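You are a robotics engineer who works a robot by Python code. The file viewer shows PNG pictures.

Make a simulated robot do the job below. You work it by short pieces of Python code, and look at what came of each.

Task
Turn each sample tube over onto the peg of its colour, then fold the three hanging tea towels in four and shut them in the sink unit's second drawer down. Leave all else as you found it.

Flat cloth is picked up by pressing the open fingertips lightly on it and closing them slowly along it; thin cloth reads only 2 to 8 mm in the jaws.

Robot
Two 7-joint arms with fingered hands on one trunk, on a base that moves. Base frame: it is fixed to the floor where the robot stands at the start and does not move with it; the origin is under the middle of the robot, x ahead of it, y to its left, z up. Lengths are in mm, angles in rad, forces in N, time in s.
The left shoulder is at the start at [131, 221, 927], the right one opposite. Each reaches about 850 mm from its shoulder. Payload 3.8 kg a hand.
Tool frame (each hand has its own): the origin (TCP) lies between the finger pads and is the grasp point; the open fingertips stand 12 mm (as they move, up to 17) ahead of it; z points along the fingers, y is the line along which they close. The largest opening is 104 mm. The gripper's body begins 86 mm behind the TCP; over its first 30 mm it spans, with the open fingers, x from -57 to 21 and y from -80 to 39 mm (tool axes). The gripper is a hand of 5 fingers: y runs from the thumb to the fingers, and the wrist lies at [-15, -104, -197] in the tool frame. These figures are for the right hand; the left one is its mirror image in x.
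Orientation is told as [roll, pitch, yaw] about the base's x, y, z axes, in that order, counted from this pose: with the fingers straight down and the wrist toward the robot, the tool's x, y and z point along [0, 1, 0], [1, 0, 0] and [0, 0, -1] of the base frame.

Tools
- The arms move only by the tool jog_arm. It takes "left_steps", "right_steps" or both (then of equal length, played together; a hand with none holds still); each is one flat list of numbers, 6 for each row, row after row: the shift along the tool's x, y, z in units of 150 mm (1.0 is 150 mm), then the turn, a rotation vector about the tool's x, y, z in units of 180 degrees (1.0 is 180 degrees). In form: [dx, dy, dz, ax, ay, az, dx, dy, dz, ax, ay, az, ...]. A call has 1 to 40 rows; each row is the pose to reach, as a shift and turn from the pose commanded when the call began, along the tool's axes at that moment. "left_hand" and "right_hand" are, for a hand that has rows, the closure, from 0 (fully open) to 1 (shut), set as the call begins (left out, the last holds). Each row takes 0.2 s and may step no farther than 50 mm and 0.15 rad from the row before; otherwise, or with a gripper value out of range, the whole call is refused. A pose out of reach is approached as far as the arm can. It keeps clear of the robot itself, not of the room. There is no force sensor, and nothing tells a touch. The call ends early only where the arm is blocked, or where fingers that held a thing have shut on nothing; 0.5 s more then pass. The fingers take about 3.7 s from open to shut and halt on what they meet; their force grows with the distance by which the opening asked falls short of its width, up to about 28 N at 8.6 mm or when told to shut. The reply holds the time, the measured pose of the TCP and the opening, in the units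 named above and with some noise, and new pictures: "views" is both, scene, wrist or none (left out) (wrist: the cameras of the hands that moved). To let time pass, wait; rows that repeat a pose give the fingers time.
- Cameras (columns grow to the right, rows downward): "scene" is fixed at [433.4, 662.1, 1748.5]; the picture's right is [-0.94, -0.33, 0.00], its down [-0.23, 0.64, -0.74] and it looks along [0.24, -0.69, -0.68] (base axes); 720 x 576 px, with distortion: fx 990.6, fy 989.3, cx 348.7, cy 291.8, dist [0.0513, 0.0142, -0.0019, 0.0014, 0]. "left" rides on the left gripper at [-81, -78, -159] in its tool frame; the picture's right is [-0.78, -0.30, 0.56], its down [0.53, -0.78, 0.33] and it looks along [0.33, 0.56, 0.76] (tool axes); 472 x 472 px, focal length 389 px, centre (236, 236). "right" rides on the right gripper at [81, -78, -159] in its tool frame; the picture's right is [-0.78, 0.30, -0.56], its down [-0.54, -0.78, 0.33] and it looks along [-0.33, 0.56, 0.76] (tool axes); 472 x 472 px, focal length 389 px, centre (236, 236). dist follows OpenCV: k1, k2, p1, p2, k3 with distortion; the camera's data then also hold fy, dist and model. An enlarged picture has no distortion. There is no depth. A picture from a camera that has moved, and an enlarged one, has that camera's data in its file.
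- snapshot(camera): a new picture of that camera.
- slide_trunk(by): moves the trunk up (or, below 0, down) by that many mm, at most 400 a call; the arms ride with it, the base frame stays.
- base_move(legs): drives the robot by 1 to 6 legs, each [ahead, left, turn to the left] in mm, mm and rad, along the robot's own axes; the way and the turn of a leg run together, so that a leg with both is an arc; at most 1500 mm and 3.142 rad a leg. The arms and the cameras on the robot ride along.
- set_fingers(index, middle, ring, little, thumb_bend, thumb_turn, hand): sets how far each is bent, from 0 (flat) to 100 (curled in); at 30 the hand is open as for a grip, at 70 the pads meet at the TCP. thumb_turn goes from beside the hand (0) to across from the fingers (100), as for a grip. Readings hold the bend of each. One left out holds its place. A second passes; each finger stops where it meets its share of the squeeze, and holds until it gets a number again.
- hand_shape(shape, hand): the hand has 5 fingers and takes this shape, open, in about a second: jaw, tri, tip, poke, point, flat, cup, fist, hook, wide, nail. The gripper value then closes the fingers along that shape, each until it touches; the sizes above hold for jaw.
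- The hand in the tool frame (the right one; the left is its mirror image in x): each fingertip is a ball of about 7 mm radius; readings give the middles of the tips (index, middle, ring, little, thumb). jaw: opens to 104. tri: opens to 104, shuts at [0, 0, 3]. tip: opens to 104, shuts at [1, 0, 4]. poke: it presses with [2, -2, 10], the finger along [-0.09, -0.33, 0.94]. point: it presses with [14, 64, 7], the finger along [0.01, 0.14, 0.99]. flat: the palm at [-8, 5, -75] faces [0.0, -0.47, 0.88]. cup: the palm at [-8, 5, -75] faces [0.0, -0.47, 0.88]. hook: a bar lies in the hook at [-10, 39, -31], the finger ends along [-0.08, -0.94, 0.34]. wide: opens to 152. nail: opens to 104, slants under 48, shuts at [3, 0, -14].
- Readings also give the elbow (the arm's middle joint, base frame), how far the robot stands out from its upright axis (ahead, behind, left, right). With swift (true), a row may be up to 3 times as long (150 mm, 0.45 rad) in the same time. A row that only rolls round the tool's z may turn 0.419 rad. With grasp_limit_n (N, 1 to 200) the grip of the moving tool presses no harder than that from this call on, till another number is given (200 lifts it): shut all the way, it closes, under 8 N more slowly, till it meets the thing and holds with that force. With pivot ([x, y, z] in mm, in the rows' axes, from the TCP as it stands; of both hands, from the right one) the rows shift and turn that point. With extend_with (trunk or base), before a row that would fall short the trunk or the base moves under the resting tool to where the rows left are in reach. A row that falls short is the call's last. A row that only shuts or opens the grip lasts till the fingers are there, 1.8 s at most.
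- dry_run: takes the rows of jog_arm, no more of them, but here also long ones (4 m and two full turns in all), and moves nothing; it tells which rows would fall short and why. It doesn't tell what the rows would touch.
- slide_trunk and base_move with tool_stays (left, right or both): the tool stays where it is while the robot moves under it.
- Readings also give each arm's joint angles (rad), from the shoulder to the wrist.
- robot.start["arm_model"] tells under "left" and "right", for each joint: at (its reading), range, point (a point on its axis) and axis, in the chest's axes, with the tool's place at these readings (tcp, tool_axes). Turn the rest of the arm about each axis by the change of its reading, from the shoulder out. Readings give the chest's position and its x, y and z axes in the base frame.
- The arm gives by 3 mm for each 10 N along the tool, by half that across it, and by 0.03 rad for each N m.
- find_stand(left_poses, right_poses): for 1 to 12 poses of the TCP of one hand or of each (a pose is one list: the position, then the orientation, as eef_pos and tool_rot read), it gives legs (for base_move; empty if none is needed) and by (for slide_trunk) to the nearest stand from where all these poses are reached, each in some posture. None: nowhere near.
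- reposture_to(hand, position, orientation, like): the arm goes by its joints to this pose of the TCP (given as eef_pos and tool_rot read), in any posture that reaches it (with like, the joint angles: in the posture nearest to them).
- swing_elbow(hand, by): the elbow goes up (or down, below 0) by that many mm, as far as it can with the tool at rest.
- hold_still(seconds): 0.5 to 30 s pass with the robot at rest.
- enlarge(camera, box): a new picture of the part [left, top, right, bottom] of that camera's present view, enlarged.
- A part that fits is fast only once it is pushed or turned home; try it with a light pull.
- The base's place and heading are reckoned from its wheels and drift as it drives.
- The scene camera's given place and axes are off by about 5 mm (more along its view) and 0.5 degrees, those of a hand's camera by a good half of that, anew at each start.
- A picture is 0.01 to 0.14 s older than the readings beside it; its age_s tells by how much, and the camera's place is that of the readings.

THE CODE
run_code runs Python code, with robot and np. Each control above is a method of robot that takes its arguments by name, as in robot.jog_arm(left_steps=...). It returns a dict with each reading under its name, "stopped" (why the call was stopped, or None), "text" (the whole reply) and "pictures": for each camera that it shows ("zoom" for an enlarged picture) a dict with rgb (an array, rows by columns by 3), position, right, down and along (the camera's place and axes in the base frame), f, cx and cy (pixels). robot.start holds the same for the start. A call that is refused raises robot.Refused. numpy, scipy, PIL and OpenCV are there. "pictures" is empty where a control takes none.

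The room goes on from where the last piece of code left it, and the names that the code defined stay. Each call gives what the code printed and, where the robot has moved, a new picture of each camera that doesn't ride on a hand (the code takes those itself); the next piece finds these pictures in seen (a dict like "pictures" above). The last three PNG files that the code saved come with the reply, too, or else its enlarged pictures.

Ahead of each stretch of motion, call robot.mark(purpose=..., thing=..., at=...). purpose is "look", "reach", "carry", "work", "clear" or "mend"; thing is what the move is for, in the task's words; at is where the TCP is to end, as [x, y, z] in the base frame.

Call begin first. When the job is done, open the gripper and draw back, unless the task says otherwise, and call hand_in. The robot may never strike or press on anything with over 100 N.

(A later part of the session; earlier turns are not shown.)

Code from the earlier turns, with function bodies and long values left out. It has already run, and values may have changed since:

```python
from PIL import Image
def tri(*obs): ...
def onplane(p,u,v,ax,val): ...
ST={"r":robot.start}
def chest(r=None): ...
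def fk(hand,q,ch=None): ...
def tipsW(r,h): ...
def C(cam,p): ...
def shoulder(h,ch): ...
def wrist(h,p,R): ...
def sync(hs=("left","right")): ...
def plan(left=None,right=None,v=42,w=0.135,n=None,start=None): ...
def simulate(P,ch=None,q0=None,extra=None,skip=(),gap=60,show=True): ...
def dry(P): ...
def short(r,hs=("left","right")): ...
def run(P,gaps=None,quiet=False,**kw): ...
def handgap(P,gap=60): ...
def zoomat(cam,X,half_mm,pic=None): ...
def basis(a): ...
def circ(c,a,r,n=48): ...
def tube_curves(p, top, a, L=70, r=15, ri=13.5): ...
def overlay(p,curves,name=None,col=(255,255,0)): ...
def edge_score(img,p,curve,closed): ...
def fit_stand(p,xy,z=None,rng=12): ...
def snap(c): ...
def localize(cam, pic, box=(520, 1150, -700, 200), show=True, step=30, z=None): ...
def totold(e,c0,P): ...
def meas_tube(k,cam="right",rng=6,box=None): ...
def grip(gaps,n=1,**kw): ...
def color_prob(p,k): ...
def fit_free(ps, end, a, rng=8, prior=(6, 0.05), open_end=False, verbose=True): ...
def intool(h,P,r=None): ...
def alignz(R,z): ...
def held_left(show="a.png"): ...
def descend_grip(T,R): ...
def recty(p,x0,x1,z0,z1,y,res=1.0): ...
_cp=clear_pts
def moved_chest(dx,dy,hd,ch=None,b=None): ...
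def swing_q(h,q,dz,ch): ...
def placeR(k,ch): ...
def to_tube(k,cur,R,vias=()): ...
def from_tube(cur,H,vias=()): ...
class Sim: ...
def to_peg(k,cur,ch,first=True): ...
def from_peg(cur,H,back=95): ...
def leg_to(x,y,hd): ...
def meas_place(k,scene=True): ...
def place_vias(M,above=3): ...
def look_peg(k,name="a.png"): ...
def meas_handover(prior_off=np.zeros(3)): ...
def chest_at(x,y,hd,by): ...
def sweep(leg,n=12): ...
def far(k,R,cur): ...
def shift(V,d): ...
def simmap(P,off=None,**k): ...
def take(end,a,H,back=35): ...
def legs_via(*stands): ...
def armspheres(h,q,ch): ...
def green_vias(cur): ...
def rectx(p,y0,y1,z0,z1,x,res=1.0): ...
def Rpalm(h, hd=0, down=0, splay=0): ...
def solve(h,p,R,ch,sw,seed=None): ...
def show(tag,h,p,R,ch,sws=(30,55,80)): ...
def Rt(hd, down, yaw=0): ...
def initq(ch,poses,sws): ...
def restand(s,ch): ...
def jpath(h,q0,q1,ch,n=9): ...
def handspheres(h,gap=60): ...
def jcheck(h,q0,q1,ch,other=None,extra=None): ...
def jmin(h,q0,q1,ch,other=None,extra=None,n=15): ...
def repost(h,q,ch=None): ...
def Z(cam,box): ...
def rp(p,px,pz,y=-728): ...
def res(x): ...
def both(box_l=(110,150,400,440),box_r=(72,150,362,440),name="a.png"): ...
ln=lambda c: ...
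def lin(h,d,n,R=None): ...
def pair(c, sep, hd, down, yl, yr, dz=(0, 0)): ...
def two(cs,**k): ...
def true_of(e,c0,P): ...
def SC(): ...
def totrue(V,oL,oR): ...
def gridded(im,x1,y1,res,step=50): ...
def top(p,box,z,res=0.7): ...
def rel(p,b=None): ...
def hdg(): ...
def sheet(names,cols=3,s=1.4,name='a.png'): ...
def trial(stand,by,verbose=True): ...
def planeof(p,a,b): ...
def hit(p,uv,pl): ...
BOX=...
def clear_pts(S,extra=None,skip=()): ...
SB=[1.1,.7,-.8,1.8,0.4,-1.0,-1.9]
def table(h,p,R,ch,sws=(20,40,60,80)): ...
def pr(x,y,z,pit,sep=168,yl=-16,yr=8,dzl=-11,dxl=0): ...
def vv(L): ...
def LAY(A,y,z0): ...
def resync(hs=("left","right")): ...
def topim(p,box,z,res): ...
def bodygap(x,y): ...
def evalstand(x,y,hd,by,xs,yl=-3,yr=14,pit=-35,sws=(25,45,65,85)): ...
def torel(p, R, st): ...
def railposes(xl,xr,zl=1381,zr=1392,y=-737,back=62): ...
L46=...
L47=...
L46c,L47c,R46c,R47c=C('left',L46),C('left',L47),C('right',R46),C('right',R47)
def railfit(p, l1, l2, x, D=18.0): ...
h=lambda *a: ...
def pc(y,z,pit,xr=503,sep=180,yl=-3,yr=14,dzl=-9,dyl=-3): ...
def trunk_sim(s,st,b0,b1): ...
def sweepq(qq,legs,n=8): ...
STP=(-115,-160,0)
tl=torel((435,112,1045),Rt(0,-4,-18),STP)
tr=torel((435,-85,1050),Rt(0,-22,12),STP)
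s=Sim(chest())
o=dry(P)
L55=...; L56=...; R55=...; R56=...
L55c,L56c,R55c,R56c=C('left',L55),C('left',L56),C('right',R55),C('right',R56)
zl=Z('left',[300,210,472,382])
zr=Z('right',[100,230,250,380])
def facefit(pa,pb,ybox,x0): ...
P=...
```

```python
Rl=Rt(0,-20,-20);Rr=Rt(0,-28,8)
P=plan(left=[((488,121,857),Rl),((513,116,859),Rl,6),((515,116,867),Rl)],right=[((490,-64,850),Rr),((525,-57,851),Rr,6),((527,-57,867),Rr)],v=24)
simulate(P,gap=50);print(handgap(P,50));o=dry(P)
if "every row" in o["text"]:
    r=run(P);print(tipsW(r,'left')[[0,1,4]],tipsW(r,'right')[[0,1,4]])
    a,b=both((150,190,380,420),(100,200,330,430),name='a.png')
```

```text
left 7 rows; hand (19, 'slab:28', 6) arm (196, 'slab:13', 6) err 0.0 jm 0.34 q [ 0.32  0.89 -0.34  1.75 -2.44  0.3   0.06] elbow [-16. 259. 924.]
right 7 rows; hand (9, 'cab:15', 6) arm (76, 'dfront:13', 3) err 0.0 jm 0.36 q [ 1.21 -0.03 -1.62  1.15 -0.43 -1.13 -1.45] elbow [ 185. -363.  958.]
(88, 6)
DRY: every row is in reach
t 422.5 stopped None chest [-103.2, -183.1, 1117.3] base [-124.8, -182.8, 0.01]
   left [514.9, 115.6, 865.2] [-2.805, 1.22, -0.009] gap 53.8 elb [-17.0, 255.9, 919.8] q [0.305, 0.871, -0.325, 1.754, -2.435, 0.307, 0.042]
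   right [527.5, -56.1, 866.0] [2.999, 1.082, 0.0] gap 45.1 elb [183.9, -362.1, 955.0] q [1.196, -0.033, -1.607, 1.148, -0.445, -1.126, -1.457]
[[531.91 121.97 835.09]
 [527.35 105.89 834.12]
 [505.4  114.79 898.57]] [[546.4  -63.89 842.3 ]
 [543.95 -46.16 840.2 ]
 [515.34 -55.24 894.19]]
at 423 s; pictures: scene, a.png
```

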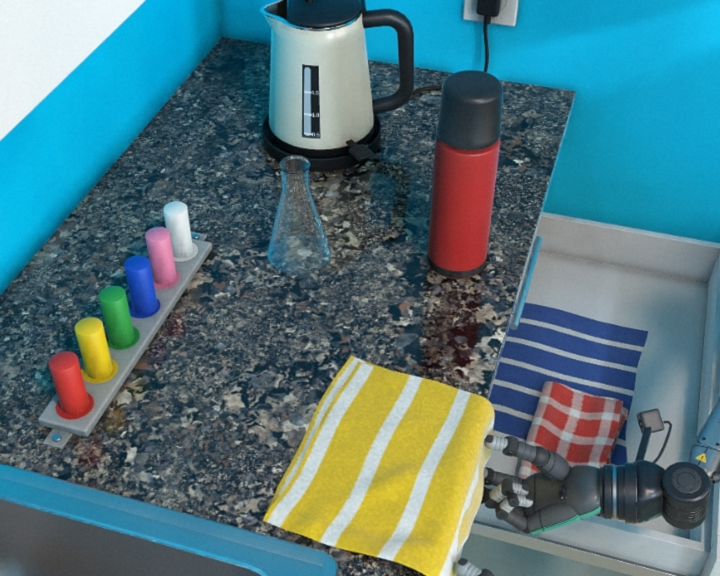

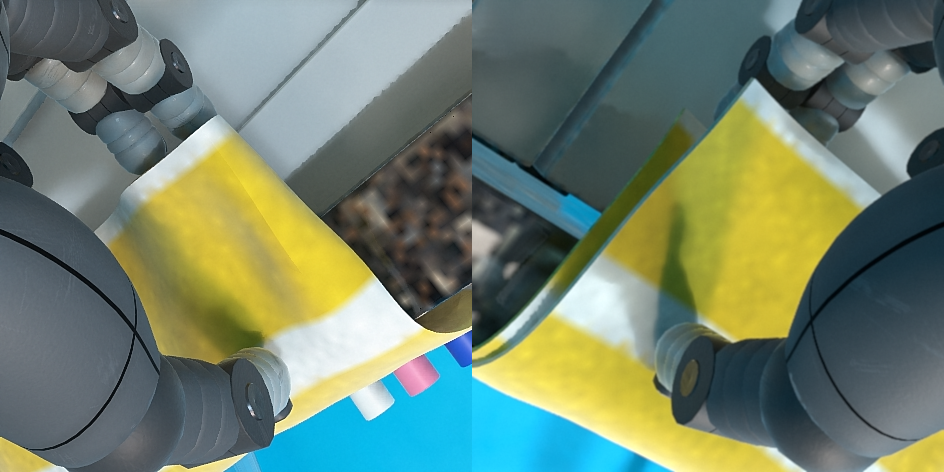

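```python
r=run({"left":lin("left",(-5,0,4),4),"right":lin("right",(-3,0,3),4)},gaps={"left":0,"right":0},quiet=True,grasp_limit_n=14)
r=grip({"left":0,"right":0})
a,b=both((150,190,380,420),(100,200,330,430),name='a.png');sheet([a,b],2,1.6)
```

```text
t 424.8 None {'left': (0.0, [[-9.0, 3.0, 4.0], [10.0, 5.0, 4.0], [0.0, -12.0, 2.0]]), 'right': (0.0, [[10.0, 1.0, 4.0], [-9.0, 9.0, 5.0], [1.0, -11.0, 4.0]])}
at 425 s; pictures: scene, a.png
```

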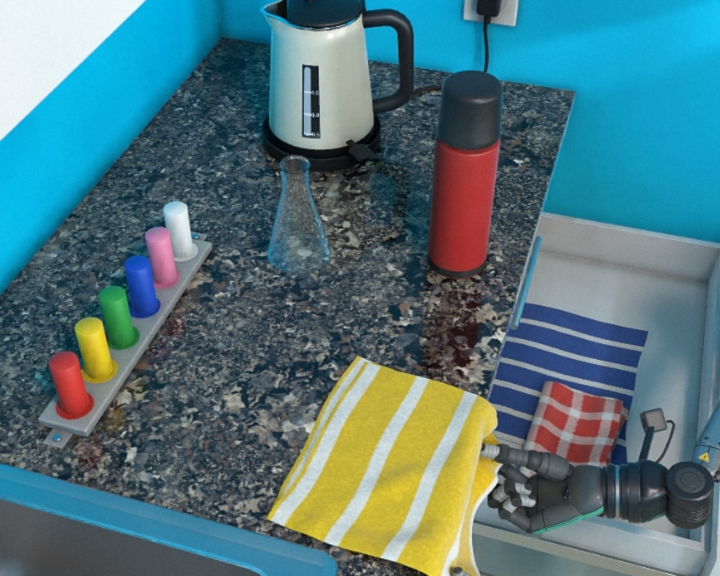

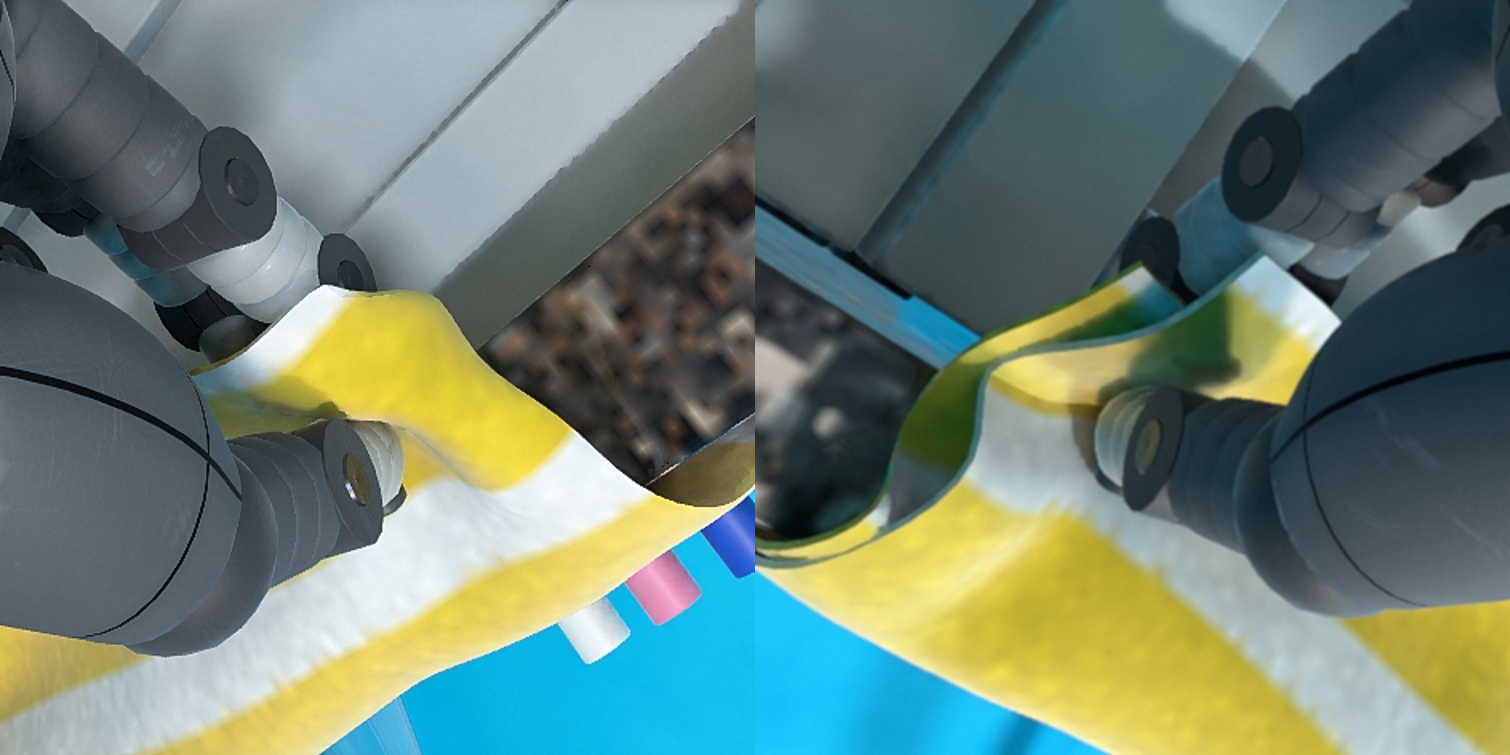

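```python
def crop(p,box,s=6): 
    im=Image.fromarray(np.asarray(p['rgb']).astype(np.uint8)).crop(box);return np.array(im.resize((im.width*s,im.height*s),Image.BICUBIC))
Image.fromarray(np.hstack([crop(L46,(50,352,190,472)),crop(L47,(0,130,140,250))])).save('a.png')
for y in (-790,-805): print('mount',onplane(L46c,153,421,1,y))
for y in (-735,-750): print('rail end',onplane(L46c,137,428,1,y),'towel top',onplane(L46c,97,448,1,y),'L47 corner',onplane(L47c,14,178,1,y))
```

```text
mount [ -16.73 -790.   1023.16]
mount [ -32.14 -805.   1021.92]
rail end [   9.59 -735.   1025.56] towel top [ -74.47 -735.   1022.54] L47 corner [ -86.36 -735.    711.32]
rail end [  -7.   -750.   1024.23] towel top [ -94.36 -750.   1021.09] L47 corner [-106.71 -750.    690.69]
at 425 s; pictures: a.png
```

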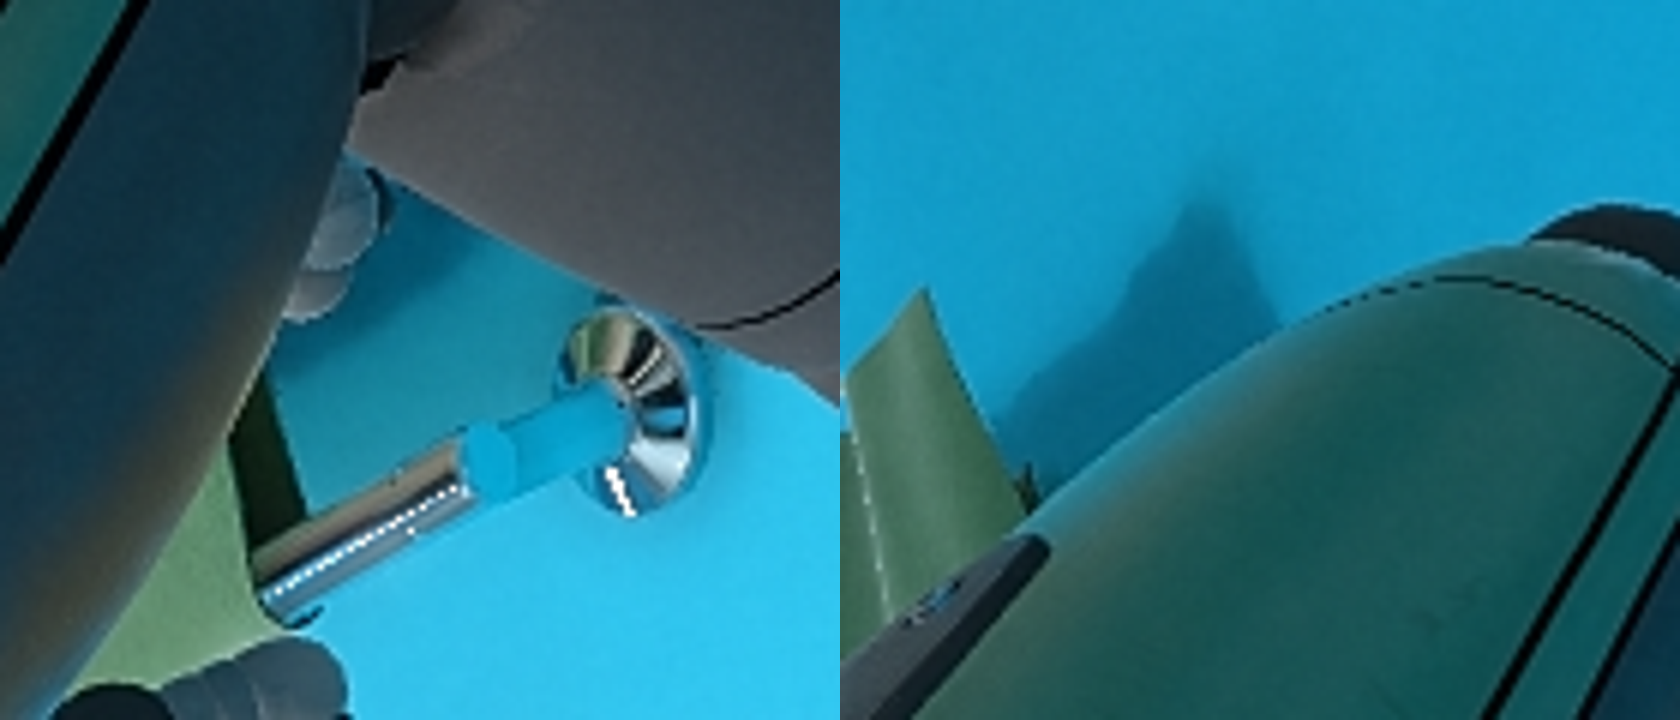

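```python
BOX["green"]=(-480,-10,-800,-715,680,1040);BOX["rail1"]=(50,700,-800,-722,1368,1402)
ZF=622.;BOX["dfloor"]=(249,570,-752,-97,600,ZF)
def clear_pts(S,extra=None,skip=()):
    best=_cp(S,extra,tuple(skip)+("counter","rwall"))
    v=np.stack([800-S[:,0],1400-S[:,2],-5-S[:,1]],1);d2=np.where((v>0).any(1),np.linalg.norm(np.maximum(v,0),axis=1),v.max(1))-S[:,3]
    L=[("wallcab",d2),("wall",S[:,1]+788-S[:,3])]
    for n,b in BOX.items():
        lo=np.array(b[0::2]);hi=np.array(b[1::2]);v=np.maximum(lo-S[:,:3],S[:,:3]-hi)
        L.append((n,np.where((v>0).any(1),np.linalg.norm(np.maximum(v,0),axis=1),v.max(1))-S[:,3]))
    for n,d in L:
        if n not in skip and d.min()<best[0]:best=(round(float(d.min())),n+":"+str(int(d.argmin())))
    return best
kk=dict(sep=173,yl=-20,yr=-4)
LIFT=[pr(512,-57,890,-18,yl=-20,sep=173,dxl=-12,dzl=-3),pr(499,-60,975,4,yl=-20,sep=173,dxl=-8),pr(497,-62,1122,6,yl=-18,sep=173),pr(435,-130,1115,8,yl=-18,sep=173)]
s0=Sim(chest());s0.go("lift",gap=0,but="all",**vv(LIFT))
yR=-636
for st in [(-80,-330,-10),(-70,-330,-20),(-60,-360,-20),(-60,-380,-30),(-80,-300,-15),(-70,-400,-15)]:
    print("==",st)
    s=Sim(chest(),dict(s0.q));restand(s,chest_at(st[0],st[1],np.radians(st[2]),150))
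    s.go("hover",gap=0,but="all",**vv([pr(420,yR+20,1000,14,**kk),pr(395,yR,862,30,**kk)]))
    s.go("out",gap=0,but="all",**vv([pr(400,yR,810,36,**kk),pr(510,yR,715,44,**kk)]))
    s.go("back",gap=0,but="all",**vv([pr(468,yR,698,50,**kk),pr(400,yR,654,53,**kk)]))
```

```text
lift: left 11 rows; hand (16, 'slab:15', 0) arm (207, 'slab:13', 0) err 0.0 jm 0.38 q [ 1.1   0.98 -0.4   2.14 -1.97  1.55  0.5 ] elbow [  83.  276. 1027.]
right 11 rows; hand (6, 'slab:15', 1) arm (117, 'dfront:13', 0) err 0.0 jm 0.11 q [ 1.52  0.13 -0.96  1.8   0.62 -1.89 -2.09] elbow [ 227. -414. 1061.]
== (-80, -330, -10)
  stand: {'left': (array([ 516., -211., 1103.]), (258, 'thermos13'), (99, 'thermos28')), 'right': (array([ 484., -381., 1114.]), (96, 'wall:6'), (100, 'thermos18'))}
hover: left 12 rows; hand (89, 'thermos28', 1) arm (117, 'dfront:6', 11) err 0.0 jm 0.22 q [ 1.02  0.31 -1.12  1.97 -2.53  1.65  1.2 ] elbow [ 251. -100.  928.]
right 12 rows; hand (49, 'wall:2', 11) arm (-93, 'wall:6', 9) err 0.0 jm 0.11 q [ 0.83  0.99 -0.75  2.18  0.87 -1.56 -2.36] elbow [  27. -810.  982.]
out: left 7 rows; hand (28, 'h1:25', 6) arm (50, 'slab:13', 6) err 0.0 jm 0.34 q [ 1.04  0.16 -1.07  1.18 -2.31  1.28  0.77] elbow [ 252. -143.  929.]
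right 7 rows; hand (38, 'cab:28', 6) arm (-88, 'wall:6', 0) err 0.0 jm 0.32 q [ 1.02  0.51 -0.94  1.29  0.8  -1.45 -2.69] elbow [ 131. -714.  944.]
back: left 5 rows; hand (4, 'dfloor:15', 4) arm (57, 'slab:13', 0) err 0.0 jm 0.55 q [ 0.85  0.22 -1.12  1.39 -2.31  1.31  0.91] elbow [ 216. -120.  890.]
right 5 rows; hand (17, 'dfloor:18', 4) arm (-29, 'wall:6', 4) err 0.0 jm 0.33 q [ 0.81  0.67 -0.97  1.55  0.84 -1.5  -2.58] elbow [  71. -747.  923.]
== (-70, -330, -20)
  stand: {'left': (array([ 538., -316., 1103.]), (189, 'thermos13'), (33, 'thermos15')), 'right': (array([ 477., -478., 1114.]), (47, 'wall:6'), (159, 'thermos22'))}
hover: left 10 rows; hand (41, 'thermos15', 0) arm (118, 'dfront:6', 9) err 0.0 jm 0.14 q [ 0.94  0.5  -1.04  2.14 -2.55  1.7   1.3 ] elbow [ 290. -100.  925.]
right 10 rows; hand (49, 'wall:2', 9) arm (-76, 'wall:6', 6) err 0.0 jm 0.12 q [ 0.99  0.76 -0.91  2.06  0.82 -1.6  -2.43] elbow [  19. -793.  965.]
out: left 7 rows; hand (28, 'h1:25', 6) arm (50, 'slab:13', 6) err 0.0 jm 0.33 q [ 0.93  0.42 -0.99  1.45 -2.32  1.31  0.9 ] elbow [ 287. -121.  918.]
right 7 rows; hand (38, 'cab:28', 6) arm (-71, 'wall:6', 0) err 0.0 jm 0.25 q [ 1.13  0.27 -1.07  1.1   0.8  -1.41 -2.75] elbow [ 125. -693.  954.]
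back: left 5 rows; hand (4, 'dfloor:15', 4) arm (57, 'slab:13', 0) err 0.0 jm 0.54 q [ 0.75  0.44 -1.04  1.6  -2.33  1.3   1.04] elbow [ 251. -103.  886.]
right 5 rows; hand (17, 'dfloor:18', 4) arm (-11, 'wall:6', 4) err 0.0 jm 0.26 q [ 0.94  0.47 -1.11  1.41  0.82 -1.51 -2.64] elbow [  63. -729.  921.]
== (-60, -360, -20)
  stand: {'left': (array([ 548., -346., 1103.]), (169, 'thermos13'), (25, 'thermos15')), 'right': (array([ 487., -508., 1114.]), (17, 'wall:6'), (167, 'thermos22'))}
hover: left 10 rows; hand (38, 'thermos15', 0) arm (119, 'dfront:6', 9) err 0.0 jm 0.12 q [ 0.89  0.6  -1.01  2.25 -2.54  1.7   1.31] elbow [ 292. -100.  925.]
right 10 rows; hand (49, 'wall:2', 9) arm (-97, 'wall:6', 6) err 0.0 jm 0.12 q [ 0.99  0.71 -0.95  2.11  0.79 -1.64 -2.35] elbow [  39. -815.  960.]
out: left 7 rows; hand (28, 'h1:25', 6) arm (50, 'slab:13', 6) err 0.0 jm 0.29 q [ 0.87  0.52 -0.97  1.57 -2.3   1.31  0.91] elbow [ 290. -119.  916.]
right 7 rows; hand (38, 'cab:28', 6) arm (-94, 'wall:6', 0) err 0.0 jm 0.33 q [ 1.11  0.26 -1.1   1.18  0.79 -1.44 -2.67] elbow [ 133. -720.  948.]
back: left 5 rows; hand (4, 'dfloor:15', 4) arm (57, 'slab:13', 0) err 0.0 jm 0.54 q [ 0.7   0.54 -1.03  1.71 -2.32  1.29  1.04] elbow [ 254. -102.  888.]
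right 5 rows; hand (17, 'dfloor:18', 4) arm (-35, 'wall:6', 4) err 0.0 jm 0.34 q [ 0.93  0.45 -1.14  1.47  0.8  -1.53 -2.56] elbow [  74. -753.  917.]
== (-60, -380, -30)
  stand: {'left': (array([ 541., -472., 1103.]), (140, 'slab:6'), (50, 'thermos2')), 'right': (array([ 453., -621., 1114.]), (-41, 'wall:6'), (114, 'wall:2'))}
hover: left 9 rows; hand (67, 'thermos2', 0) arm (133, 'slab:6', 4) err 52.1 jm 0.03 q [ 0.7   0.89 -0.82  2.45 -2.5   1.66  1.4 ] elbow [314. -95. 946.]
right 9 rows; hand (49, 'wall:2', 8) arm (-90, 'wall:6', 5) err 0.0 jm 0.13 q [ 1.12  0.45 -1.11  1.96  0.76 -1.64 -2.39] elbow [  33. -807.  958.]
out: left 7 rows; hand (28, 'h1:25', 6) arm (50, 'slab:13', 6) err 0.0 jm 0.09 q [ 0.68  0.82 -0.81  1.79 -2.26  1.26  0.99] elbow [ 311. -110.  931.]
right 7 rows; hand (38, 'cab:28', 6) arm (-85, 'wall:6', 0) err 0.0 jm 0.26 q [ 1.21 -0.05 -1.21  0.88  0.81 -1.37 -2.74] elbow [ 127. -693.  969.]
back: left 5 rows; hand (4, 'dfloor:15', 4) arm (57, 'slab:13', 0) err 0.0 jm 0.57 q [ 0.51  0.81 -0.88  1.9  -2.29  1.22  1.13] elbow [281. -96. 909.]
right 5 rows; hand (17, 'dfloor:18', 4) arm (-24, 'green:4', 4) err 0.0 jm 0.27 q [ 1.03  0.18 -1.27  1.27  0.8  -1.51 -2.61] elbow [  67. -738.  923.]
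== (-80, -300, -15)
  stand: {'left': (array([ 524., -233., 1103.]), (237, 'slab:6'), (78, 'thermos28')), 'right': (array([ 478., -400., 1114.]), (101, 'wall:6'), (113, 'thermos18'))}
hover: left 11 rows; hand (76, 'thermos28', 0) arm (119, 'dfront:6', 10) err 0.0 jm 0.19 q [ 1.02  0.31 -1.11  1.95 -2.56  1.67  1.25] elbow [271. -99. 929.]
right 11 rows; hand (49, 'wall:2', 10) arm (-63, 'wall:6', 7) err 0.0 jm 0.12 q [ 0.9   0.92 -0.79  2.08  0.88 -1.54 -2.47] elbow [   6. -779.  978.]
out: left 7 rows; hand (28, 'h1:25', 6) arm (50, 'slab:13', 6) err 0.0 jm 0.32 q [ 1.03  0.19 -1.04  1.2  -2.33  1.28  0.83] elbow [ 268. -133.  928.]
right 7 rows; hand (38, 'cab:28', 6) arm (-58, 'wall:6', 0) err 0.0 jm 0.21 q [ 1.09  0.41 -0.98  1.14  0.81 -1.42 -2.79] elbow [ 122. -680.  952.]
back: left 5 rows; hand (4, 'dfloor:15', 4) arm (57, 'slab:13', 0) err 0.0 jm 0.53 q [ 0.84  0.23 -1.09  1.38 -2.33  1.3   0.97] elbow [ 233. -111.  889.]
right 5 rows; hand (17, 'dfloor:18', 4) arm (-1, 'green:6', 4) err 0.0 jm 0.22 q [ 0.88  0.6  -1.01  1.44  0.84 -1.49 -2.69] elbow [  59. -715.  925.]
== (-70, -400, -15)
  stand: {'left': (array([ 534., -333., 1103.]), (189, 'thermos13'), (37, 'thermos15')), 'right': (array([ 488., -500., 1114.]), (1, 'wall:6'), (167, 'thermos22'))}
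hover: left 10 rows; hand (47, 'thermos15', 0) arm (116, 'dfront:6', 9) err 0.0 jm 0.12 q [ 0.87  0.63 -0.98  2.26 -2.49  1.65  1.21] elbow [ 255. -100.  927.]
right 10 rows; hand (49, 'wall:2', 9) arm (-125, 'wall:6', 8) err 0.0 jm 0.11 q [ 0.98  0.71 -0.96  2.15  0.75 -1.69 -2.24] elbow [  67. -843.  957.]
out: left 7 rows; hand (28, 'h1:25', 6) arm (50, 'slab:13', 6) err 0.0 jm 0.28 q [ 0.89  0.5  -0.96  1.53 -2.27  1.31  0.8 ] elbow [ 261. -137.  917.]
right 7 rows; hand (38, 'cab:28', 6) arm (-122, 'wall:6', 0) err 0.0 jm 0.33 q [ 1.09  0.3  -1.09  1.24  0.77 -1.46 -2.57] elbow [ 146. -750.  944.]
back: left 5 rows; hand (4, 'dfloor:15', 4) arm (57, 'slab:13', 0) err 0.0 jm 0.58 q [ 0.7   0.54 -1.02  1.69 -2.28  1.3   0.94] elbow [ 223. -116.  890.]
right 5 rows; hand (17, 'dfloor:18', 4) arm (-65, 'wall:6', 4) err 0.0 jm 0.44 q [ 0.9   0.47 -1.13  1.51  0.79 -1.54 -2.46] elbow [  90. -783.  914.]
at 425 s; pictures: none, as the robot has not moved
```

```python
import itertools
def best_elbow(h,p,R,ch):
    b=None
    for sw in (20,30,40,50,60,75):
        q,e=solve(h,np.array(p,float),R,ch,sw,SB)
        if q is None: return None
        if e<1 and q[5]>-1.78 and q[6]>-2.82 and q[1]>-0.25:
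            return clear_pts(armspheres(h,q,ch),skip=("slab","cab","h1"))[0],sw,q
    return None
yR=-615;res=[]
for yr in (-15,-30):
  keys=[(400,850,20),(510,715,38),(400,654,48)]
  for bx_,by_,hd,tr_ in itertools.product((-100,-60),(-180,-240,-300),(-10,-25),(150,200)):
    ch=chest_at(bx_,by_,np.radians(hd),tr_)
    dl=max(np.linalg.norm(wrist("left",(x,yR+173,z-11),Rt(0,pt,-25))-shoulder("left",ch)) for x,z,pt in keys)
    dr=max(np.linalg.norm(wrist("right",(x,yR,z),Rt(0,pt,yr))-shoulder("right",ch)) for x,z,pt in keys)
    if max(dl,dr)>608: continue
    o=[best_elbow("right",(x,yR,z),Rt(0,pt,yr),ch) for x,z,pt in keys]
    if None in o: continue
    res.append((min(a[0] for a in o),yr,(bx_,by_,hd,tr_),round(dl),round(dr),[(a[0],a[1]) for a in o]))
for a in sorted(res,key=lambda a:-a[0])[:14]: print(a)
```

```text
(83, -30, (-60, -240, -10, 200), 592, 566, [(90, 20), (140, 20), (83, 20)])
(76, -30, (-60, -180, -25, 150), 539, 588, [(132, 20), (133, 20), (76, 30)])
(72, -30, (-60, -240, -25, 150), 500, 582, [(86, 20), (128, 20), (72, 20)])
(69, -30, (-60, -180, -10, 150), 593, 533, [(135, 20), (103, 20), (69, 30)])
(68, -30, (-100, -240, -10, 150), 583, 563, [(84, 20), (118, 20), (68, 20)])
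(63, -30, (-60, -240, -10, 150), 555, 526, [(83, 20), (98, 20), (63, 20)])
(54, -15, (-60, -180, -10, 150), 593, 522, [(54, 40), (100, 50), (58, 50)])
(50, -15, (-60, -180, -25, 150), 539, 576, [(50, 40), (116, 60), (73, 50)])
(50, -15, (-60, -240, -25, 200), 541, 601, [(50, 30), (126, 50), (75, 40)])
(47, -15, (-60, -240, -10, 200), 592, 548, [(47, 30), (99, 40), (53, 40)])
(44, -30, (-100, -300, -10, 200), 589, 601, [(44, 20), (132, 20), (88, 20)])
(38, -15, (-100, -240, -25, 150), 528, 601, [(38, 30), (118, 50), (62, 40)])
(38, -15, (-60, -300, -25, 200), 508, 595, [(38, 20), (109, 30), (53, 30)])
(37, -30, (-60, -300, -10, 200), 559, 565, [(37, 20), (125, 20), (81, 20)])
at 425 s; pictures: none, as the robot has not moved
```

```python
yR=-615
for yr,st,dzE in [(-26,(-85,-215,-12),-140),(-30,(-85,-215,-12),-140),(-26,(-80,-200,-16),-140),(-26,(-80,-200,-16),-90)]:
    print("==",yr,st,dzE)
    kk=dict(sep=170,yl=-24,yr=yr)
    s=Sim(chest())
    s.go("lift",gap=0,but="all",**vv(LIFT[:3]+[pr(430,-120,1110,8,yl=-18,sep=173,yr=0),pr(425,-300,985,12,yl=-20,sep=171,yr=-14)]))
    s.swing("right",dzE);print(s.q["right"])
    restand(s,chest_at(st[0],st[1],np.radians(st[2]),150))
    s.go("hover",gap=0,but="all",**vv([pr(410,yR+10,950,16,**kk),pr(395,yR,858,22,**kk)]))
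    s.go("out",gap=0,but="all",**vv([pr(405,yR,805,28,**kk),pr(505,yR,715,38,**kk)]))
    s.go("back",gap=0,but="all",**vv([pr(468,yR,698,46,**kk),pr(400,yR,654,50,**kk)]))
```

```text
== -26 (-85, -215, -12) -140
lift: left 16 rows; hand (16, 'slab:15', 0) arm (208, 'slab:13', 0) err 0.0 jm 0.3 q [ 1.06  0.61 -0.84  2.16 -2.44  1.54  0.79] elbow [138. 190. 964.]
right 16 rows; hand (6, 'slab:15', 1) arm (117, 'dfront:13', 0) err 0.2 jm 0.03 q [ 1.31  0.56 -1.09  2.08  0.57 -1.93 -1.82] elbow [ 181. -535. 1012.]
swing right [ 103. -369.  871.] (110, 'dfront:6')
[ 0.69 -0.07 -0.48  2.08 -0.36 -1.98 -2.66]
  stand: {'left': (array([ 468., -282.,  973.]), (212, 'slab:6'), (67, 'slab:15')), 'right': (array([ 436., -448.,  990.]), (110, 'dfront:6'), (102, 'slab:18'))}
hover: left 8 rows; hand (73, 'slab:15', 0) arm (114, 'dfront:6', 7) err 0.0 jm 0.1 q [ 1.03  0.08 -1.19  1.74 -2.76  1.55  1.17] elbow [245. -62. 923.]
right 8 rows; hand (106, 'slab:18', 0) arm (112, 'dfront:6', 0) err 0.0 jm 0.03 q [ 0.38  0.2  -0.1   2.1  -0.1  -1.76 -2.9 ] elbow [   3. -516.  835.]
out: left 6 rows; hand (41, 'h1:2', 5) arm (73, 'slab:13', 5) err 0.0 jm 0.12 q [ 1.07 -0.07 -1.07  0.94 -2.44  1.13  0.76] elbow [ 243. -105.  938.]
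right 6 rows; hand (44, 'cab:28', 5) arm (61, 'slab:13', 5) err 0.0 jm 0.11 q [ 0.75  0.09 -0.23  1.18 -0.15 -1.51 -2.86] elbow [ 107. -500.  881.]
back: left 5 rows; hand (3, 'dfloor:15', 4) arm (77, 'slab:13', 0) err 0.0 jm 0.34 q [ 0.89 -0.03 -1.1   1.1  -2.4   1.2   0.86] elbow [212. -88. 898.]
right 5 rows; hand (14, 'dfloor:18', 4) arm (65, 'slab:13', 0) err 0.0 jm 0.1 q [ 0.51  0.15 -0.23  1.4  -0.15 -1.67 -2.9 ] elbow [  41. -506.  845.]
== -30 (-85, -215, -12) -140
lift: left 16 rows; hand (16, 'slab:15', 0) arm (208, 'slab:13', 0) err 0.0 jm 0.3 q [ 1.06  0.61 -0.84  2.16 -2.44  1.54  0.79] elbow [138. 190. 964.]
right 16 rows; hand (6, 'slab:15', 1) arm (117, 'dfront:13', 0) err 0.2 jm 0.03 q [ 1.31  0.56 -1.09  2.08  0.57 -1.93 -1.82] elbow [ 181. -535. 1012.]
swing right [ 103. -369.  871.] (110, 'dfront:6')
[ 0.69 -0.07 -0.48  2.08 -0.36 -1.98 -2.66]
  stand: {'left': (array([ 468., -282.,  973.]), (212, 'slab:6'), (67, 'slab:15')), 'right': (array([ 436., -448.,  990.]), (110, 'dfront:6'), (102, 'slab:18'))}
hover: left 8 rows; hand (73, 'slab:15', 0) arm (114, 'dfront:6', 7) err 0.0 jm 0.1 q [ 1.03  0.08 -1.19  1.74 -2.76  1.55  1.17] elbow [245. -62. 923.]
right 8 rows; hand (106, 'slab:18', 0) arm (111, 'dfront:6', 0) err 0.0 jm 0.03 q [ 0.39  0.2  -0.14  2.08 -0.17 -1.77 -2.83] elbow [   8. -515.  836.]
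out: left 6 rows; hand (41, 'h1:2', 5) arm (73, 'slab:13', 5) err 0.0 jm 0.12 q [ 1.07 -0.07 -1.07  0.94 -2.44  1.13  0.76] elbow [ 243. -105.  938.]
right 6 rows; hand (44, 'cab:28', 5) arm (55, 'slab:13', 5) err 0.0 jm 0.17 q [ 0.77  0.07 -0.26  1.14 -0.21 -1.51 -2.79] elbow [ 112. -496.  884.]
back: left 5 rows; hand (3, 'dfloor:15', 4) arm (77, 'slab:13', 0) err 0.0 jm 0.34 q [ 0.89 -0.03 -1.1   1.1  -2.4   1.2   0.86] elbow [212. -88. 898.]
right 5 rows; hand (14, 'dfloor:18', 4) arm (59, 'slab:13', 0) err 0.0 jm 0.16 q [ 0.52  0.14 -0.26  1.37 -0.2  -1.68 -2.84] elbow [  46. -502.  846.]
== -26 (-80, -200, -16) -140
lift: left 16 rows; hand (16, 'slab:15', 0) arm (208, 'slab:13', 0) err 0.0 jm 0.3 q [ 1.06  0.61 -0.84  2.16 -2.44  1.54  0.79] elbow [138. 190. 964.]
right 16 rows; hand (6, 'slab:15', 1) arm (117, 'dfront:13', 0) err 0.2 jm 0.03 q [ 1.31  0.56 -1.09  2.08  0.57 -1.93 -1.82] elbow [ 181. -535. 1012.]
swing right [ 103. -369.  871.] (110, 'dfront:6')
[ 0.69 -0.07 -0.48  2.08 -0.36 -1.98 -2.66]
  stand: {'left': (array([ 467., -306.,  973.]), (187, 'slab:6'), (67, 'slab:15')), 'right': (array([ 424., -468.,  990.]), (119, 'dfront:6'), (112, 'slab:18'))}
hover: left 7 rows; hand (75, 'slab:15', 0) arm (113, 'dfront:6', 6) err 0.0 jm 0.09 q [ 1.02  0.11 -1.17  1.75 -2.78  1.57  1.21] elbow [261. -62. 922.]
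right 7 rows; hand (113, 'slab:18', 2) arm (121, 'dfront:6', 0) err 0.0 jm 0.04 q [ 0.42  0.19 -0.15  2.04 -0.08 -1.74 -2.92] elbow [   1. -506.  838.]
out: left 6 rows; hand (41, 'h1:2', 5) arm (73, 'slab:13', 5) err 0.0 jm 0.11 q [ 1.05 -0.   -1.05  1.01 -2.46  1.15  0.82] elbow [259. -94. 932.]
right 6 rows; hand (44, 'cab:28', 5) arm (61, 'slab:13', 5) err 0.0 jm 0.08 q [ 0.81  0.05 -0.28  1.1  -0.15 -1.47 -2.88] elbow [ 107. -490.  891.]
back: left 5 rows; hand (3, 'dfloor:15', 4) arm (77, 'slab:13', 0) err 0.0 jm 0.4 q [ 0.88  0.02 -1.08  1.15 -2.42  1.21  0.91] elbow [227. -80. 894.]
right 5 rows; hand (14, 'dfloor:18', 4) arm (65, 'slab:13', 0) err 0.0 jm 0.08 q [ 0.56  0.13 -0.28  1.33 -0.14 -1.64 -2.93] elbow [  42. -495.  851.]
== -26 (-80, -200, -16) -90
lift: left 16 rows; hand (16, 'slab:15', 0) arm (208, 'slab:13', 0) err 0.0 jm 0.3 q [ 1.06  0.61 -0.84  2.16 -2.44  1.54  0.79] elbow [138. 190. 964.]
right 16 rows; hand (6, 'slab:15', 1) arm (117, 'dfront:13', 0) err 0.2 jm 0.03 q [ 1.31  0.56 -1.09  2.08  0.57 -1.93 -1.82] elbow [ 181. -535. 1012.]
swing right [ 153. -473.  924.] (127, 'dfront:6')
[ 0.96  0.32 -0.74  2.08  0.15 -1.98 -2.19]
  stand: {'left': (array([ 467., -306.,  973.]), (187, 'slab:6'), (67, 'slab:15')), 'right': (array([ 431., -460.,  992.]), (126, 'green:6'), (107, 'slab:18'))}
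hover: left 8 rows; hand (74, 'slab:15', 0) arm (113, 'dfront:6', 7) err 0.0 jm 0.09 q [ 1.02  0.11 -1.17  1.75 -2.78  1.57  1.21] elbow [261. -62. 922.]
right 8 rows; hand (110, 'slab:18', 1) arm (9, 'green:6', 6) err 0.0 jm 0.04 q [ 0.62  0.71 -0.52  2.04  0.36 -1.67 -2.43] elbow [ -11. -636.  912.]
out: left 6 rows; hand (41, 'h1:2', 5) arm (73, 'slab:13', 5) err 0.0 jm 0.11 q [ 1.05 -0.   -1.05  1.01 -2.46  1.15  0.82] elbow [259. -94. 932.]
right 6 rows; hand (44, 'cab:28', 5) arm (13, 'green:6', 0) err 0.0 jm 0.35 q [ 0.95  0.3  -0.75  1.1   0.29 -1.45 -2.62] elbow [ 108. -555.  921.]
back: left 5 rows; hand (3, 'dfloor:15', 4) arm (77, 'slab:13', 0) err 0.0 jm 0.4 q [ 0.88  0.02 -1.08  1.15 -2.42  1.21  0.91] elbow [227. -80. 894.]
right 5 rows; hand (14, 'dfloor:18', 4) arm (65, 'slab:13', 0) err 0.0 jm 0.36 q [ 0.75  0.44 -0.76  1.33  0.33 -1.61 -2.61] elbow [  49. -577.  891.]
at 425 s; pictures: none, as the robot has not moved
```

```python
kk=dict(sep=170,yl=-24,yr=-28);STR=(-85,-215,np.radians(-12))
def pr2(x,y,z,pl,prr,sep=173,yl=-20,yr=8,dzl=-11,dxl=0):
    return (np.array([x+dxl,y+sep,z+dzl],float),Rt(0,pl,yl)),(np.array([x,y,z],float),Rt(0,prr,yr))
LIFT=[pr2(512,-57,890,-14,-26,dxl=-12,dzl=-3),pr2(497,-60,975,0,-20,dxl=-6),pr2(485,-64,1118,4,-16,yr=8),pr2(425,-150,1095,8,-14,yr=2),pr2(420,-300,985,12,-4,yr=-12,sep=171)]
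for dzE in (-60,-85):
    s=Sim(chest());s.swing("right",dzE);print(s.q["right"])
    s.go("lift",gap=0,but="all",**vv(LIFT))
    restand(s,chest_at(*STR,150))
    s.go("hover",gap=0,but="all",**vv([pr2(410,yR+10,950,16,8,**kk),pr2(395,yR,858,26,20,**kk)]))
    s.go("out",gap=0,but="all",**vv([pr(405,yR,805,28,**kk),pr(505,yR,715,38,**kk)]))
    s.go("back",gap=0,but="all",**vv([pr(468,yR,698,46,**kk),pr(400,yR,654,50,**kk)]))
```

```text
swing right [ 129. -348.  896.] (95, 'dfront:12')
[ 0.87 -0.09 -1.15  1.17 -0.8  -0.96 -1.74]
lift: left 14 rows; hand (15, 'slab:15', 0) arm (204, 'slab:13', 0) err 0.0 jm 0.28 q [ 1.06  0.62 -0.84  2.18 -2.43  1.54  0.8 ] elbow [136. 192. 965.]
right 14 rows; hand (4, 'slab:15', 0) arm (107, 'dfront:6', 10) err 0.0 jm 0.21 q [ 0.65  0.25 -0.67  2.23 -0.28 -1.78 -2.34] elbow [  88. -458.  865.]
  stand: {'left': (array([ 463., -281.,  973.]), (213, 'slab:6'), (71, 'slab:15')), 'right': (array([ 426., -448.,  984.]), (130, 'green:6'), (106, 'slab:18'))}
hover: left 8 rows; hand (77, 'slab:15', 0) arm (115, 'dfront:6', 7) err 0.0 jm 0.15 q [ 1.03  0.07 -1.15  1.71 -2.69  1.56  1.15] elbow [246. -65. 925.]
right 8 rows; hand (111, 'slab:18', 0) arm (50, 'green:6', 5) err 0.0 jm 0.23 q [ 0.43  0.51 -0.29  2.1   0.11 -1.73 -2.56] elbow [  -8. -595.  866.]
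out: left 6 rows; hand (41, 'h1:2', 5) arm (73, 'slab:13', 5) err 0.0 jm 0.17 q [ 1.07 -0.07 -1.07  0.94 -2.44  1.13  0.76] elbow [ 243. -105.  938.]
right 6 rows; hand (44, 'cab:28', 5) arm (52, 'green:6', 0) err 0.0 jm 0.28 q [ 0.83  0.24 -0.5   1.16  0.07 -1.52 -2.67] elbow [ 110. -540.  897.]
back: left 5 rows; hand (3, 'dfloor:15', 4) arm (77, 'slab:13', 0) err 0.0 jm 0.34 q [ 0.89 -0.03 -1.1   1.1  -2.4   1.2   0.86] elbow [212. -88. 898.]
right 5 rows; hand (14, 'dfloor:18', 4) arm (62, 'slab:13', 0) err 0.0 jm 0.3 q [ 0.59  0.34 -0.5   1.38  0.1  -1.68 -2.68] elbow [  47. -556.  864.]
swing right [  83. -316.  872.] (90, 'dfront:11')
[ 0.66 -0.23 -0.84  1.17 -1.05 -0.79 -1.91]
lift: left 14 rows; hand (15, 'slab:15', 0) arm (204, 'slab:13', 0) err 0.0 jm 0.28 q [ 1.06  0.62 -0.84  2.18 -2.43  1.54  0.8 ] elbow [136. 192. 965.]
right 14 rows; hand (4, 'slab:15', 0) arm (104, 'dfront:10', 0) err 0.0 jm 0.03 q [ 0.44 -0.05 -0.51  2.23 -0.53 -1.65 -2.65] elbow [  38. -373.  837.]
  stand: {'left': (array([ 463., -281.,  973.]), (213, 'slab:6'), (71, 'slab:15')), 'right': (array([ 426., -448.,  984.]), (143, 'dfront:6'), (106, 'slab:18'))}
hover: left 8 rows; hand (77, 'slab:15', 0) arm (115, 'dfront:6', 7) err 0.0 jm 0.15 q [ 1.03  0.07 -1.15  1.71 -2.69  1.56  1.15] elbow [246. -65. 925.]
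right 8 rows; hand (111, 'slab:18', 0) arm (144, 'dfront:6', 0) err 0.0 jm 0.07 q [ 0.35  0.12 -0.08  2.1  -0.2  -1.71 -2.93] elbow [   1. -492.  829.]
out: left 6 rows; hand (41, 'h1:2', 5) arm (73, 'slab:13', 5) err 0.0 jm 0.17 q [ 1.07 -0.07 -1.07  0.94 -2.44  1.13  0.76] elbow [ 243. -105.  938.]
right 6 rows; hand (44, 'cab:28', 5) arm (58, 'slab:13', 5) err 0.0 jm 0.07 q [ 0.75  0.03 -0.18  1.16 -0.25 -1.5  -2.87] elbow [ 110. -486.  880.]
back: left 5 rows; hand (3, 'dfloor:15', 4) arm (77, 'slab:13', 0) err 0.0 jm 0.34 q [ 0.89 -0.03 -1.1   1.1  -2.4   1.2   0.86] elbow [212. -88. 898.]
right 5 rows; hand (14, 'dfloor:18', 4) arm (62, 'slab:13', 0) err 0.0 jm 0.08 q [ 0.5   0.09 -0.18  1.38 -0.25 -1.66 -2.92] elbow [  44. -489.  842.]
at 425 s; pictures: none, as the robot has not moved
```

```python
robot.mark(purpose="carry",thing="yellow tea towel",at=[400.,-615.,654.])
r=robot.swing_elbow(hand="right",by=-70);ST["r"]=r;short(r,["right"])
P=plan(v=34,**vv(LIFT));simulate(P,gap=0);print(handgap(P,10));o=dry(P)
if "every row" in o["text"] and not r["stopped"]:
    r=run(P);L57=snap('left');R57=snap('right')
    legs=legs_via(STR);print(legs,sweep(legs[0],5))
```

```text
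t 426.3 stopped None chest [-103.1, -183.2, 1117.6] base [-124.7, -182.8, 0.01]
   right [524.8, -56.5, 867.6] [3.0, 1.082, -0.002] gap 0.0 elb [119.0, -343.0, 888.1] q [0.82, -0.115, -1.08, 1.166, -0.855, -0.929, -1.78]
left 17 rows; hand (15, 'slab:15', 0) arm (204, 'slab:13', 0) err 0.0 jm 0.28 q [ 1.06  0.62 -0.84  2.18 -2.43  1.54  0.8 ] elbow [137. 192. 964.]
right 17 rows; hand (4, 'slab:15', 0) arm (106, 'dfront:6', 12) err 0.0 jm 0.18 q [ 0.59  0.17 -0.62  2.23 -0.35 -1.75 -2.43] elbow [  75. -436.  853.]
(60, 16)
DRY: every row is in reach
t 430.3 stopped None chest [-103.2, -183.1, 1117.7] base [-124.7, -182.8, 0.01]
   left [420.3, -129.2, 972.9] [0.377, 1.36, -3.113] gap 0.0 elb [136.0, 191.1, 963.3] q [1.047, 0.616, -0.838, 2.176, -2.435, 1.538, 0.803]
   right [420.5, -299.3, 983.4] [-2.94, 1.503, -0.011] gap 0.0 elb [130.2, -518.9, 920.9] q [0.902, 0.49, -0.895, 2.224, -0.017, -1.824, -2.033]
[[42.79424249213448, -28.14415196550837, -0.21943951023931957]] [(-125, -183, 1, (103, 'slab:18')), (-114, -190, -3, (97, 'slab:15')), (-104, -198, -6, (86, 'slab:15')), (-94, -206, -9, (77, 'slab:15')), (-85, -215, -12, (71, 'slab:15'))]
at 430 s; pictures: scene, left.png, right.png
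```

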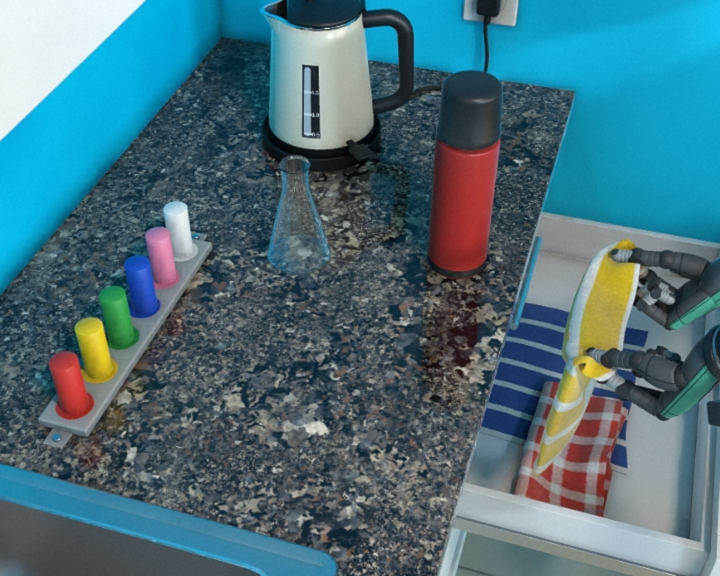

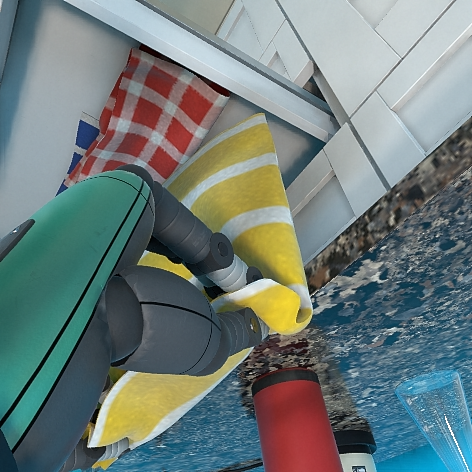

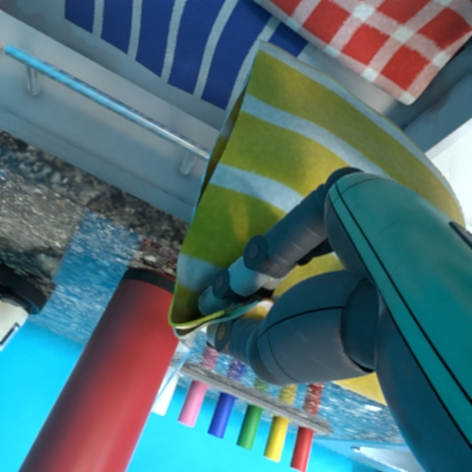

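```python
keys=[(400,858,18),(505,715,38),(400,654,48),(360,730,45)];res=[]
for bx_,by_,hd in itertools.product((-90,-55),(-100,-140,-180),(-15,-25,-35)):
    ch=chest_at(bx_,by_,np.radians(hd),150);yr=-28
    dl=max(np.linalg.norm(wrist("left",(x,yR+170,z-11),Rt(0,pt,-28))-shoulder("left",ch)) for x,z,pt in keys)
    dr=max(np.linalg.norm(wrist("right",(x,yR,z),Rt(0,pt,yr))-shoulder("right",ch)) for x,z,pt in keys)
    if max(dl,dr)>606: continue
    o=[]
    for x,z,pt in keys:
        q,e=solve("right",np.array((x,yR,z),float),Rt(0,pt,yr),ch,55,SB);o.append((clear_pts(armspheres("right",q,ch),skip=("slab","cab","h1"))[0],q[5].round(2),q[6].round(2)))
    ql=[solve("left",np.array((x,yR+170,z-11),float),Rt(0,pt,-28),ch,55,SB)[0] for x,z,pt in keys]
    res.append((min(a[0] for a in o),(bx_,by_,hd),round(dl),round(dr),[(a[0],float(a[1]),float(a[2])) for a in o],[(float(q[1].round(2)),float(q[4].round(2))) for q in ql]))
for a in sorted(res,key=lambda a:-a[0])[:8]: print(a)
```

```text
(84, (-55, -100, -25), 588, 596, [(84, -1.41, -2.51), (155, -1.25, -2.73), (91, -1.42, -2.72), (106, -1.61, -2.68)], [(0.04, 0.36), (-0.03, 0.81), (-0.02, 0.87), (0.06, 0.77)])
(48, (-55, -140, -25), 559, 585, [(48, -1.47, -2.42), (151, -1.32, -2.64), (90, -1.48, -2.62), (71, -1.66, -2.58)], [(0.17, 0.35), (0.13, 0.77), (0.14, 0.83), (0.19, 0.75)])
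(44, (-55, -140, -15), 595, 548, [(44, -1.5, -2.42), (141, -1.41, -2.58), (87, -1.53, -2.59), (63, -1.69, -2.57)], [(-0.03, 0.38), (-0.16, 0.85), (-0.11, 0.91), (-0.02, 0.8)])
(13, (-55, -180, -25), 531, 577, [(13, -1.54, -2.33), (141, -1.37, -2.55), (85, -1.53, -2.53), (38, -1.71, -2.49)], [(0.29, 0.35), (0.27, 0.76), (0.27, 0.8), (0.32, 0.73)])
(10, (-90, -180, -15), 591, 572, [(10, -1.55, -2.32), (136, -1.39, -2.54), (81, -1.54, -2.52), (34, -1.72, -2.48)], [(0.11, 0.41), (-0.06, 0.89), (0.01, 0.93), (0.1, 0.82)])
(7, (-55, -180, -15), 568, 540, [(7, -1.57, -2.32), (120, -1.46, -2.49), (70, -1.57, -2.5), (28, -1.74, -2.46)], [(0.1, 0.38), (0.01, 0.82), (0.05, 0.87), (0.11, 0.78)])
at 430 s; pictures: none, as the robot has not moved
```

```python
STR=(-58,-122,np.radians(-24));legs=legs_via(STR);sw=sweep(legs[0],7);print(sw)
if min(x[3][0] for x in sw)>50:
    r=robot.base_move(legs=legs);ST["r"]=r;short(r);sync()
    kk=dict(sep=169,yl=-26,yr=-26)
    V=[pr2(408,yR+25,940,18,8,**kk),pr2(402,yR,862,28,20,**kk)]
    P=plan(v=26,**vv(V));simulate(P,gap=0);print(handgap(P,10));o=dry(P)
```

```text
[(-125, -183, 1, (103, 'slab:18')), (-115, -171, -4, (98, 'slab:15')), (-105, -159, -8, (88, 'slab:15')), (-95, -149, -12, (80, 'slab:15')), (-83, -139, -16, (74, 'slab:15')), (-71, -130, -20, (70, 'slab:15')), (-58, -122, -24, (68, 'slab:15'))]
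t 433.1 stopped None chest [-38.2, -132.7, 1117.7] base [-60.6, -122.9, -0.427]
   left [459.0, -305.2, 973.3] [0.377, 1.359, 2.731] gap 0.0 elb [337.0, 105.1, 962.9] q [1.049, 0.616, -0.836, 2.176, -2.433, 1.538, 0.801]
   right [387.4, -459.8, 983.6] [-2.943, 1.503, -0.448] gap 0.0 elb [31.1, -534.9, 921.0] q [0.904, 0.489, -0.894, 2.22, -0.017, -1.822, -2.035]
left 10 rows; hand (78, 'slab:15', 0) arm (129, 'dfront:6', 9) err 0.0 jm 0.11 q [ 1.06  0.04 -1.08  1.59 -2.71  1.58  1.23] elbow [295. -58. 933.]
right 10 rows; hand (114, 'slab:18', 6) arm (55, 'green:6', 6) err 0.0 jm 0.22 q [ 0.83  0.78 -0.7   1.87  0.51 -1.45 -2.49] elbow [ -36. -587.  948.]
(42, 4)
DRY: every row is in reach
at 433 s; pictures: scene
```

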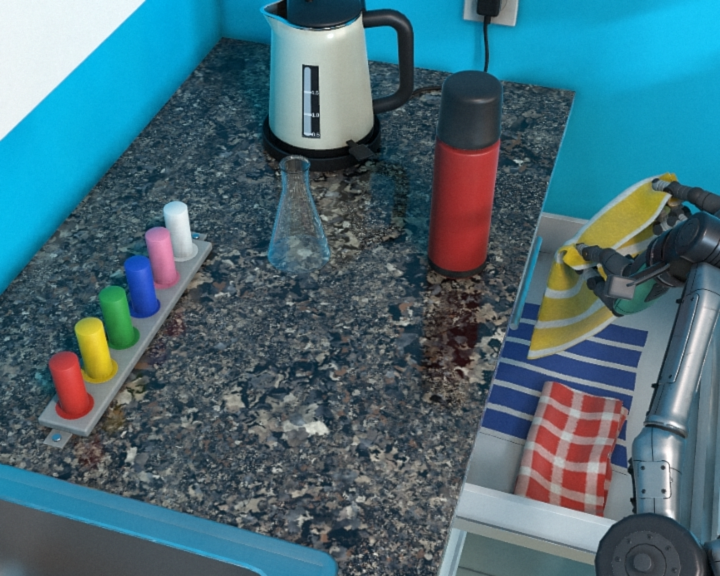

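```python
pred=simulate({"right":P["right"][:5]},gap=0)
r=run({h:P[h][:5] for h in P})
e_pred=fk("right",pred["right"])[2][3];e_act=np.array(r["right_elbow"]);print(e_pred,e_act)
if e_act[1]>e_pred[1]-20 and not r["stopped"]:
    r=run({h:P[h][5:] for h in P})
    L58=snap('left');R58=snap('right')
```

```text
right 5 rows; hand (119, 'slab:18', 4) arm (63, 'green:6', 4) err 0.0 jm 0.22 q [ 0.84  0.74 -0.68  2.11  0.36 -1.52 -2.28] elbow [ -28. -582.  944.]
t 434.9 stopped None chest [-38.7, -132.6, 1117.8] base [-60.8, -123.0, -0.425]
   left [419.3, -395.6, 937.5] [0.44, 1.276, 3.056] gap 0.0 elb [344.0, -10.1, 980.8] q [1.248, 0.262, -1.157, 1.887, -2.599, 1.655, 1.255]
   right [402.3, -560.3, 948.9] [0.569, 1.477, -3.072] gap 0.0 elb [-29.0, -583.0, 945.0] q [0.838, 0.749, -0.679, 2.108, 0.36, -1.518, -2.281]
[ -28.12 -582.27  944.27] [ -29. -583.  945.]
t 436.3 stopped None chest [-39.1, -132.8, 1117.6] base [-60.8, -123.0, -0.427]
   left [401.9, -445.7, 850.8] [0.454, 1.082, -3.14] gap 0.0 elb [336.0, -48.9, 991.1] q [1.311, 0.133, -1.342, 1.59, -2.452, 1.45, 1.436]
   right [401.3, -614.9, 862.2] [0.454, 1.222, -3.14] gap 0.0 elb [-36.9, -587.8, 948.8] q [0.834, 0.785, -0.705, 1.873, 0.517, -1.452, -2.491]
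at 436 s; pictures: scene, left.png, right.png
```

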